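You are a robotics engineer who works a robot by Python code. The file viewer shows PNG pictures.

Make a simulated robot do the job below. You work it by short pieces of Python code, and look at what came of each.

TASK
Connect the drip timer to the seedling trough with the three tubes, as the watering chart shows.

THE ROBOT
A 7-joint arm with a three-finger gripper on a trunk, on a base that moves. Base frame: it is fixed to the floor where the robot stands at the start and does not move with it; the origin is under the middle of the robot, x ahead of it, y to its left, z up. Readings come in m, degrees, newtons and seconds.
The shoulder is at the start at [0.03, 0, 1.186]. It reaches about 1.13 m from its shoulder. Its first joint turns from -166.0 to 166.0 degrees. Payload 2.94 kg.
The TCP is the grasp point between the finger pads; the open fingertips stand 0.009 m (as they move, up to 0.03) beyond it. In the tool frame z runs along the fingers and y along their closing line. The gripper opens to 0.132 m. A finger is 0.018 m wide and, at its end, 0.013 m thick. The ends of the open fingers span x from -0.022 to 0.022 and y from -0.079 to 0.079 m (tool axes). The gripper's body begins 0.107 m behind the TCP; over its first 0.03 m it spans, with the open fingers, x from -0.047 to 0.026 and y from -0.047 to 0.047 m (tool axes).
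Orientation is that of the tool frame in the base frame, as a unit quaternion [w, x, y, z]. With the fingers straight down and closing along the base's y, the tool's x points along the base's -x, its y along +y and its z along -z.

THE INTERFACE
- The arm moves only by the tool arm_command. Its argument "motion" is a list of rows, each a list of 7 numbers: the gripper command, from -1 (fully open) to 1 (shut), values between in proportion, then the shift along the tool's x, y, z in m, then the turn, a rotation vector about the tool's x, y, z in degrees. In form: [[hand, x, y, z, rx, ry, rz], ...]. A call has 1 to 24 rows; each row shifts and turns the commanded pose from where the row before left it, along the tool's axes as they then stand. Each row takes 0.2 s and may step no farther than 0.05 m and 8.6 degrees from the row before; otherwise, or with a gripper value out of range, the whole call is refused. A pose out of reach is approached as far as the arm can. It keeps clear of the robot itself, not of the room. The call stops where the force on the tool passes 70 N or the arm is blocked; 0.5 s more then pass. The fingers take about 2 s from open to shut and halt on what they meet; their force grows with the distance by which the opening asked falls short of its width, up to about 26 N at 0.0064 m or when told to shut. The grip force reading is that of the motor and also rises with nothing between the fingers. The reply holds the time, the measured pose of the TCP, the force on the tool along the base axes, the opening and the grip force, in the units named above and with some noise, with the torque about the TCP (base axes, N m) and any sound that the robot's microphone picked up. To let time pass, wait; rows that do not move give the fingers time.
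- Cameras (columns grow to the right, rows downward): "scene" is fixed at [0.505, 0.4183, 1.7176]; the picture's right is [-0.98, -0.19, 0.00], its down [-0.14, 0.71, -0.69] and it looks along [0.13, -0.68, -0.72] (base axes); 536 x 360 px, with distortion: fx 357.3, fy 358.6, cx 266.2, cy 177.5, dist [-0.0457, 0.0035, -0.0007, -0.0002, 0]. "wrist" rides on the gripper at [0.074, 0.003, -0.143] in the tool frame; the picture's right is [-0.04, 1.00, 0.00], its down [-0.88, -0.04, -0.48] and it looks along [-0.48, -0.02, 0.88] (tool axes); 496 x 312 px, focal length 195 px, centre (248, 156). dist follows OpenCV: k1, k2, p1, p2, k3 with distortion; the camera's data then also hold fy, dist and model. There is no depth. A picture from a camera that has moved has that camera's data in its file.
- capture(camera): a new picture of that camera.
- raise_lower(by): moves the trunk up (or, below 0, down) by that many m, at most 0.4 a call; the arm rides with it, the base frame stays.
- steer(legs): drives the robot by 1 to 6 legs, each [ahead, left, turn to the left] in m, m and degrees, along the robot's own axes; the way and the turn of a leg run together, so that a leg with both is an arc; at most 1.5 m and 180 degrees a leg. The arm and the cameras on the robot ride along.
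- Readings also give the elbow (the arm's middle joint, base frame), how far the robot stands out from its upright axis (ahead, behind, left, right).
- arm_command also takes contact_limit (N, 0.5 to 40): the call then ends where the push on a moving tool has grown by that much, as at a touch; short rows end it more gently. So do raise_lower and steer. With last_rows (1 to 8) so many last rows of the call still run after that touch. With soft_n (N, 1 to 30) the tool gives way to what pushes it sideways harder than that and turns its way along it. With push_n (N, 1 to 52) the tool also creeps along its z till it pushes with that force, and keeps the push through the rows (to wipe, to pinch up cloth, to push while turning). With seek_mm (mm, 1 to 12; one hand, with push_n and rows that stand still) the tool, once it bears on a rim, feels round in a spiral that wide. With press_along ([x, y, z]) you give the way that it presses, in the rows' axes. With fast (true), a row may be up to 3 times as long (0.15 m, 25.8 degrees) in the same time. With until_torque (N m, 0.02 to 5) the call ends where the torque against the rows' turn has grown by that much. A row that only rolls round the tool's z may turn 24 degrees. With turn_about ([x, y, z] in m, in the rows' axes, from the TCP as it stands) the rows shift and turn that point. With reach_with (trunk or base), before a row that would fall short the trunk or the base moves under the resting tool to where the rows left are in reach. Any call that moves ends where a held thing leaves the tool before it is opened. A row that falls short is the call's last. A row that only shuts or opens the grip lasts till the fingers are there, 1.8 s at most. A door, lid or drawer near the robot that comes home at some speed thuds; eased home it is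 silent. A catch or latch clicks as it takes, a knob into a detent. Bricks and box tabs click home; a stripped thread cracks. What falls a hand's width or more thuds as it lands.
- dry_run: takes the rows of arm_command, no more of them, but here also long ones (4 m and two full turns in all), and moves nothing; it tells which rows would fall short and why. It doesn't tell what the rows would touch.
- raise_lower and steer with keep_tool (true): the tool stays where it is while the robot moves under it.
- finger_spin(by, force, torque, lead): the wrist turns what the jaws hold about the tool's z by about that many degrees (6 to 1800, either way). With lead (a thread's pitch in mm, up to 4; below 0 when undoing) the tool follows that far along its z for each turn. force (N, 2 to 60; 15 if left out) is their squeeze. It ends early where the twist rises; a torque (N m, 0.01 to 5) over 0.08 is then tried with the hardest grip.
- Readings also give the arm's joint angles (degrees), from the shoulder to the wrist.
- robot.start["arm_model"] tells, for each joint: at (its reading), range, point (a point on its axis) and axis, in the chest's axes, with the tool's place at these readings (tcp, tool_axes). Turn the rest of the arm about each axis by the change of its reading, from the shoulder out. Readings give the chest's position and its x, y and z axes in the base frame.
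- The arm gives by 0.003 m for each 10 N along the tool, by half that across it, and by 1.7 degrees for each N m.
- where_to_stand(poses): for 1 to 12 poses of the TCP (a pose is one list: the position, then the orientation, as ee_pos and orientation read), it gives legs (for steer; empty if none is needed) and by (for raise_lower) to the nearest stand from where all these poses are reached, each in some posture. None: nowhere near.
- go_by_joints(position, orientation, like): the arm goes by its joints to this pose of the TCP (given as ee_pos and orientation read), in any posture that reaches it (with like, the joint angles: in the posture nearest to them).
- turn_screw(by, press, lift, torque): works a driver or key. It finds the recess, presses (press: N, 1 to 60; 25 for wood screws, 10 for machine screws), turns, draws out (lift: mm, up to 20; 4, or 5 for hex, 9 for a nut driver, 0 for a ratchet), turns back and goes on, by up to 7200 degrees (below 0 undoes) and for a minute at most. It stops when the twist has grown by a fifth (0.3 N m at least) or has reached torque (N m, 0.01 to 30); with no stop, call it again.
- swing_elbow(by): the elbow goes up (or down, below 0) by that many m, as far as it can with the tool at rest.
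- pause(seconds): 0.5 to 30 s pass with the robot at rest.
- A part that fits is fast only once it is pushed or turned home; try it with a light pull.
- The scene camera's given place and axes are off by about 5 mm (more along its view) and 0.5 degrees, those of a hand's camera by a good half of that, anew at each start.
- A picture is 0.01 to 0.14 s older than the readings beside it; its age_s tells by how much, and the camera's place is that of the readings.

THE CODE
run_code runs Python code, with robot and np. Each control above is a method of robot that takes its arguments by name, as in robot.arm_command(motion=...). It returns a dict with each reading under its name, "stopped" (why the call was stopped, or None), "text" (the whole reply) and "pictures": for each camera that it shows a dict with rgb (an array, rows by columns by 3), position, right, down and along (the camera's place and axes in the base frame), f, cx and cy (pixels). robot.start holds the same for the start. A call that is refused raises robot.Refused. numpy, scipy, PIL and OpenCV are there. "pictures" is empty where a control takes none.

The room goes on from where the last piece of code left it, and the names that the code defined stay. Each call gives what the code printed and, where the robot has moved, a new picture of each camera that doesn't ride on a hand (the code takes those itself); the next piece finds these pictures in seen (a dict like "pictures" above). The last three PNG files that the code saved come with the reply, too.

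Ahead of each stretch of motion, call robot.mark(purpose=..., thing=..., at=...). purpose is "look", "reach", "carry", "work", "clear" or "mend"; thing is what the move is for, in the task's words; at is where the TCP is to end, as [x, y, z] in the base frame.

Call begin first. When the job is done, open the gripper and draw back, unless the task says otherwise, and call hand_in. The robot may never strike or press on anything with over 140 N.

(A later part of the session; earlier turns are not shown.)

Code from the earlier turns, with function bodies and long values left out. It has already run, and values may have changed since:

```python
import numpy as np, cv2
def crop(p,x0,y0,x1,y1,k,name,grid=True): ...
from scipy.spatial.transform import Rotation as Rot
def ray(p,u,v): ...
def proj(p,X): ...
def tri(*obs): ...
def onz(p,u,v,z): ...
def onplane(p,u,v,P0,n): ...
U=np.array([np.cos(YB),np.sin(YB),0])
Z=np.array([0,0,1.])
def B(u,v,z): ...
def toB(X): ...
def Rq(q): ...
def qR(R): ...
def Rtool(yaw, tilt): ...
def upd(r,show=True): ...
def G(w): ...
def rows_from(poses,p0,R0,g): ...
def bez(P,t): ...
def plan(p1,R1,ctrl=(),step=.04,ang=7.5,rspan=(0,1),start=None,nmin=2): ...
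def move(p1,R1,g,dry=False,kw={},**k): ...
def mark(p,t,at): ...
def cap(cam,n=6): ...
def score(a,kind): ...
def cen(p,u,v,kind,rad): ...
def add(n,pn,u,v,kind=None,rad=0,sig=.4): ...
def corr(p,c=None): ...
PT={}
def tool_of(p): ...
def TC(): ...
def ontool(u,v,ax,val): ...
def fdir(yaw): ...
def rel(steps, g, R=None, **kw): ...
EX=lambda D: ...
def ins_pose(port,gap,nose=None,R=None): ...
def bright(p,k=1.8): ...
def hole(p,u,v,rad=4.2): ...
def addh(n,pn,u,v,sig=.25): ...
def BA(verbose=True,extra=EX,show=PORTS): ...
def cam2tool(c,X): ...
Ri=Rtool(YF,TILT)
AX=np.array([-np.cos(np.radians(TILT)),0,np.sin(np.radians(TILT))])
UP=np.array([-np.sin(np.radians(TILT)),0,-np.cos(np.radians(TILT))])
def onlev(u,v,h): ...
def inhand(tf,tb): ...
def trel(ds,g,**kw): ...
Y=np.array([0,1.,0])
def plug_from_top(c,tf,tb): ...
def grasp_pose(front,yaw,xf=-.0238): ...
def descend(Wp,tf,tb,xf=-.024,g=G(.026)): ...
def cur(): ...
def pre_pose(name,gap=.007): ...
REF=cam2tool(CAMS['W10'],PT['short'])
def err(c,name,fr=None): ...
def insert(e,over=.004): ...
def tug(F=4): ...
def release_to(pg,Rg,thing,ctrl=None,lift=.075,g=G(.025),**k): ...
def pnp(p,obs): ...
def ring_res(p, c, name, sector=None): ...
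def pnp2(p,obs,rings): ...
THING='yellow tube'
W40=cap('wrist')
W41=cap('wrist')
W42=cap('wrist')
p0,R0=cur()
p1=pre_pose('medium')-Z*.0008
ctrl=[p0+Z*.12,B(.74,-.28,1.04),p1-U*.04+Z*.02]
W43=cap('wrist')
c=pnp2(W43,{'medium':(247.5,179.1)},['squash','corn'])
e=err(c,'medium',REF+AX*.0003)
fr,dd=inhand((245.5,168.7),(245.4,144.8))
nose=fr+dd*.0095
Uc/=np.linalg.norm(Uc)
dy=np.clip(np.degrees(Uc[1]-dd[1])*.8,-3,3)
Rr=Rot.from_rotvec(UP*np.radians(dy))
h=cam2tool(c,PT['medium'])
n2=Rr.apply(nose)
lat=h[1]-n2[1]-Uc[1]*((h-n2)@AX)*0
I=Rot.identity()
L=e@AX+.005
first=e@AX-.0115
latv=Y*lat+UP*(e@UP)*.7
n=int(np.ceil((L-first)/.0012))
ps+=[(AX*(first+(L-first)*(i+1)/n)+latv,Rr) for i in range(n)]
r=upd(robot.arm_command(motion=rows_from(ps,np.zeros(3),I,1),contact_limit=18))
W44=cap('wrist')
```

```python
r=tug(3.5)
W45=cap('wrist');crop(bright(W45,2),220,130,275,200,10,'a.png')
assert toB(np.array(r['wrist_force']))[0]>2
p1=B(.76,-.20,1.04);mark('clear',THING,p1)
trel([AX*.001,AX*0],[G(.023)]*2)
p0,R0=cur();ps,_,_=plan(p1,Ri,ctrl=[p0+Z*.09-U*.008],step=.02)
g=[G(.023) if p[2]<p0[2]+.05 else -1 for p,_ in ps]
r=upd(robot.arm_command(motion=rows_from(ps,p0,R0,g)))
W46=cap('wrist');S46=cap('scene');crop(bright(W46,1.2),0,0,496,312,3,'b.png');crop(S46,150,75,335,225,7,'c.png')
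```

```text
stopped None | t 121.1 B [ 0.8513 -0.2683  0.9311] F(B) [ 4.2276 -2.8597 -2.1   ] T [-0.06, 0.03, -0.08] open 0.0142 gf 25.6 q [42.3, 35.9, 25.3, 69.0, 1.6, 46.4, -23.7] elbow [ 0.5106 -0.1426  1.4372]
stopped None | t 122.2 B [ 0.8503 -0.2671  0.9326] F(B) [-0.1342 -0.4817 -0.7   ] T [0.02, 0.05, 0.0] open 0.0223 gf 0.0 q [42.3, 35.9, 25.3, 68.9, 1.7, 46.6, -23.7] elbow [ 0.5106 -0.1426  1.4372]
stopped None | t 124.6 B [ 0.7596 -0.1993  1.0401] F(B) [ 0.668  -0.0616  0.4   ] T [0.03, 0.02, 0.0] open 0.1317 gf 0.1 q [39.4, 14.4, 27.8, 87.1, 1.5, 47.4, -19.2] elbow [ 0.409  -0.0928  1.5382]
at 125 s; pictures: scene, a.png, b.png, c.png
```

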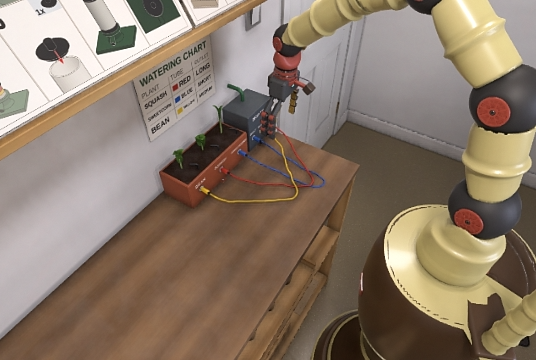

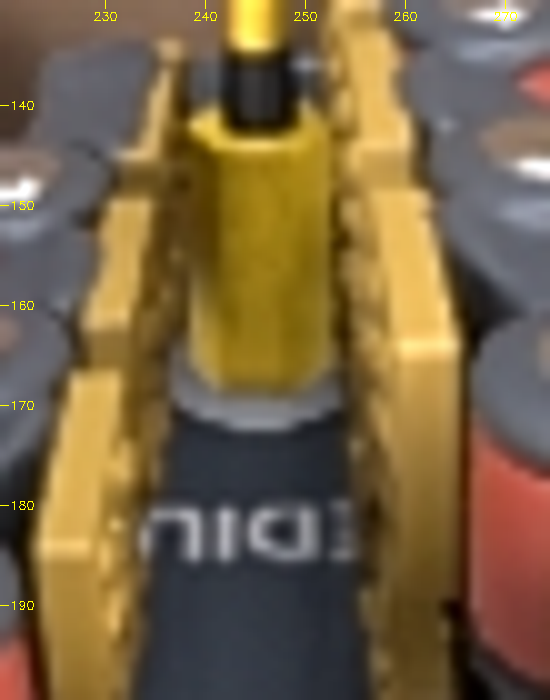

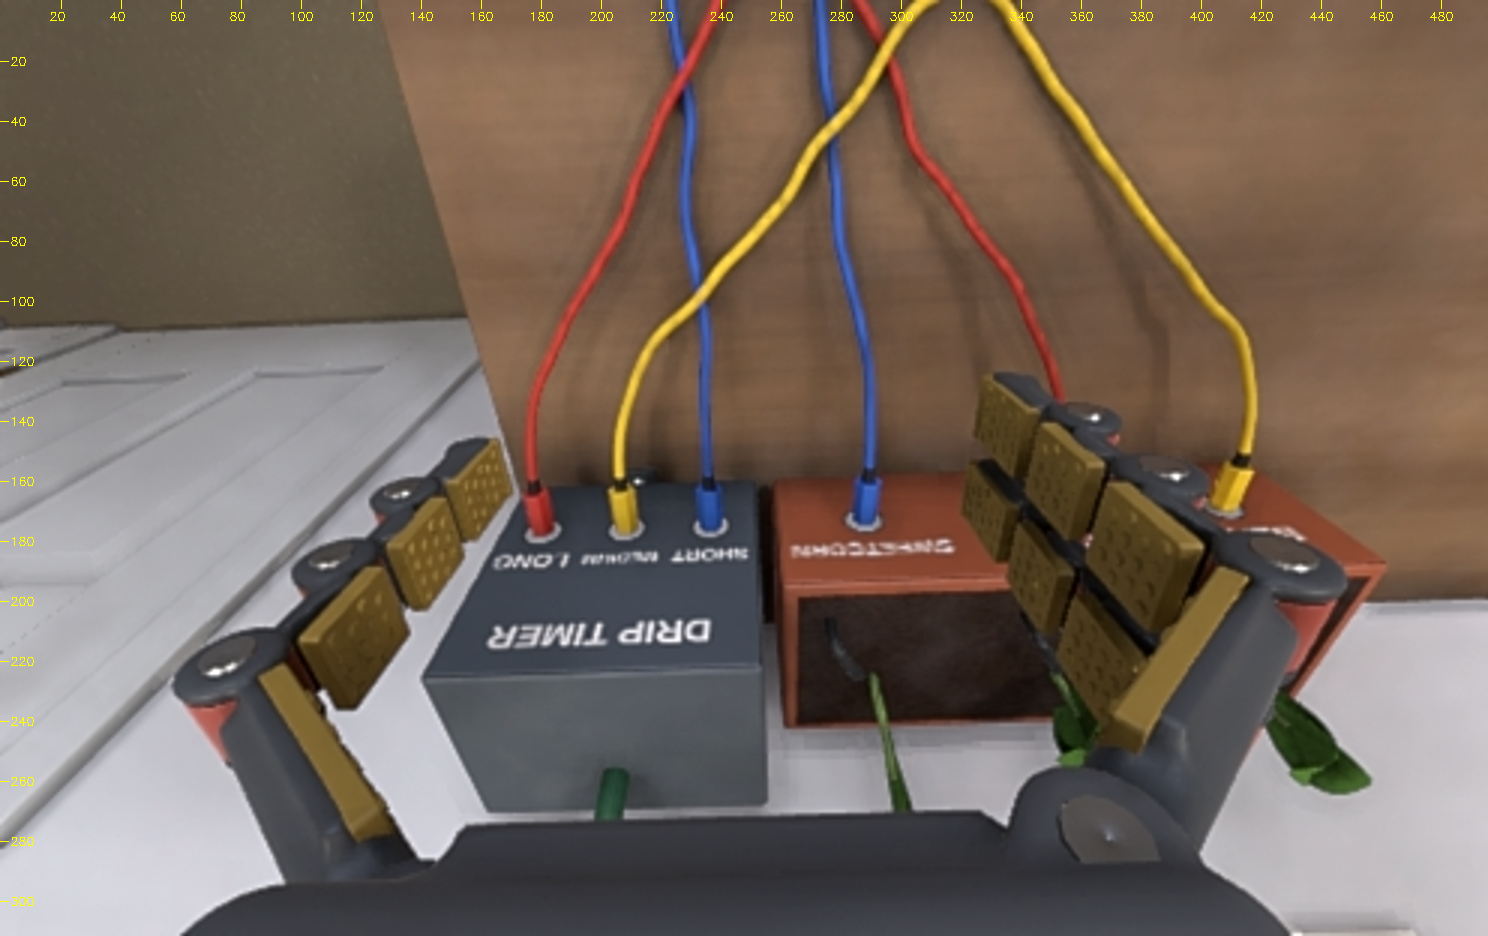

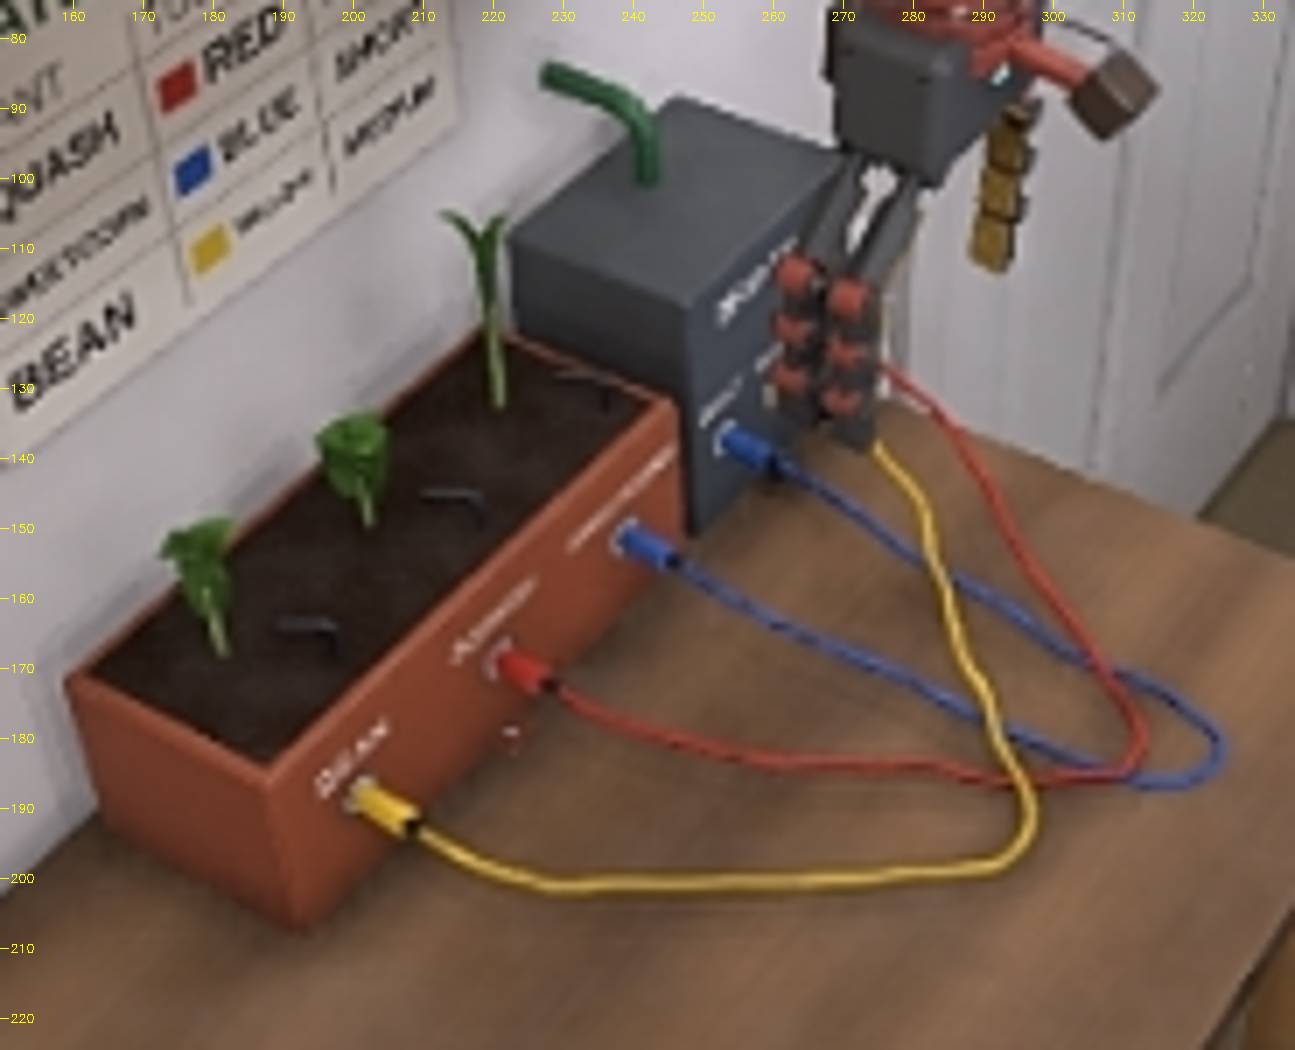

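```python
crop(bright(W46,1.4),165,150,305,195,10,'a.png');crop(S46,128,30,222,145,10,'b.png');crop(bright(W43,1.5),180,145,225,200,14,'c.png')
```

```text
at 125 s; pictures: a.png, b.png, c.png
```

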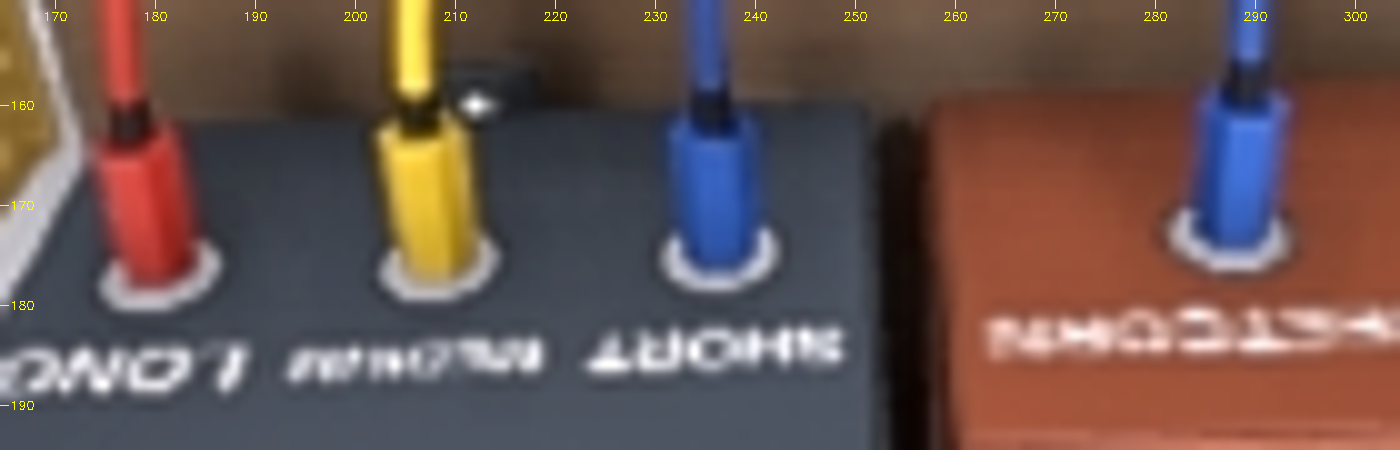

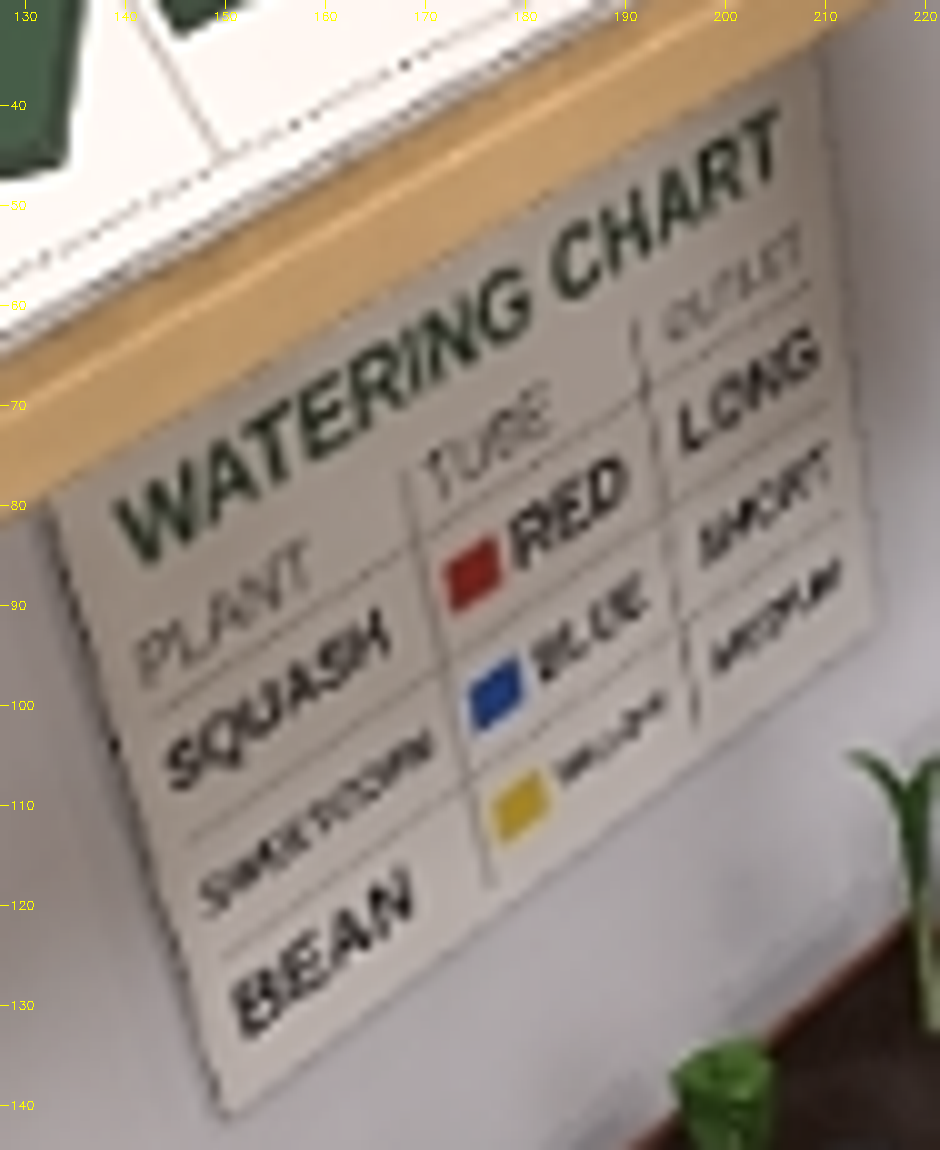

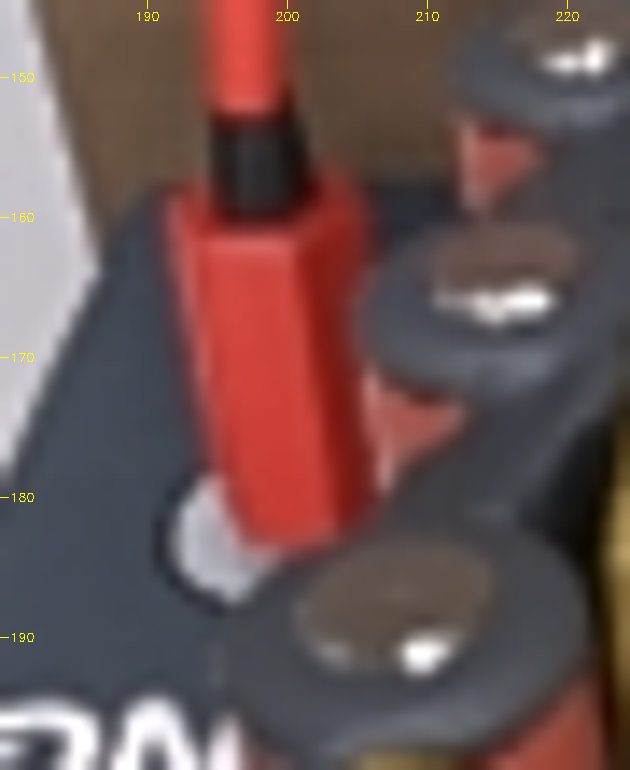

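Request:
hand_in()

```text
Handed in.
```

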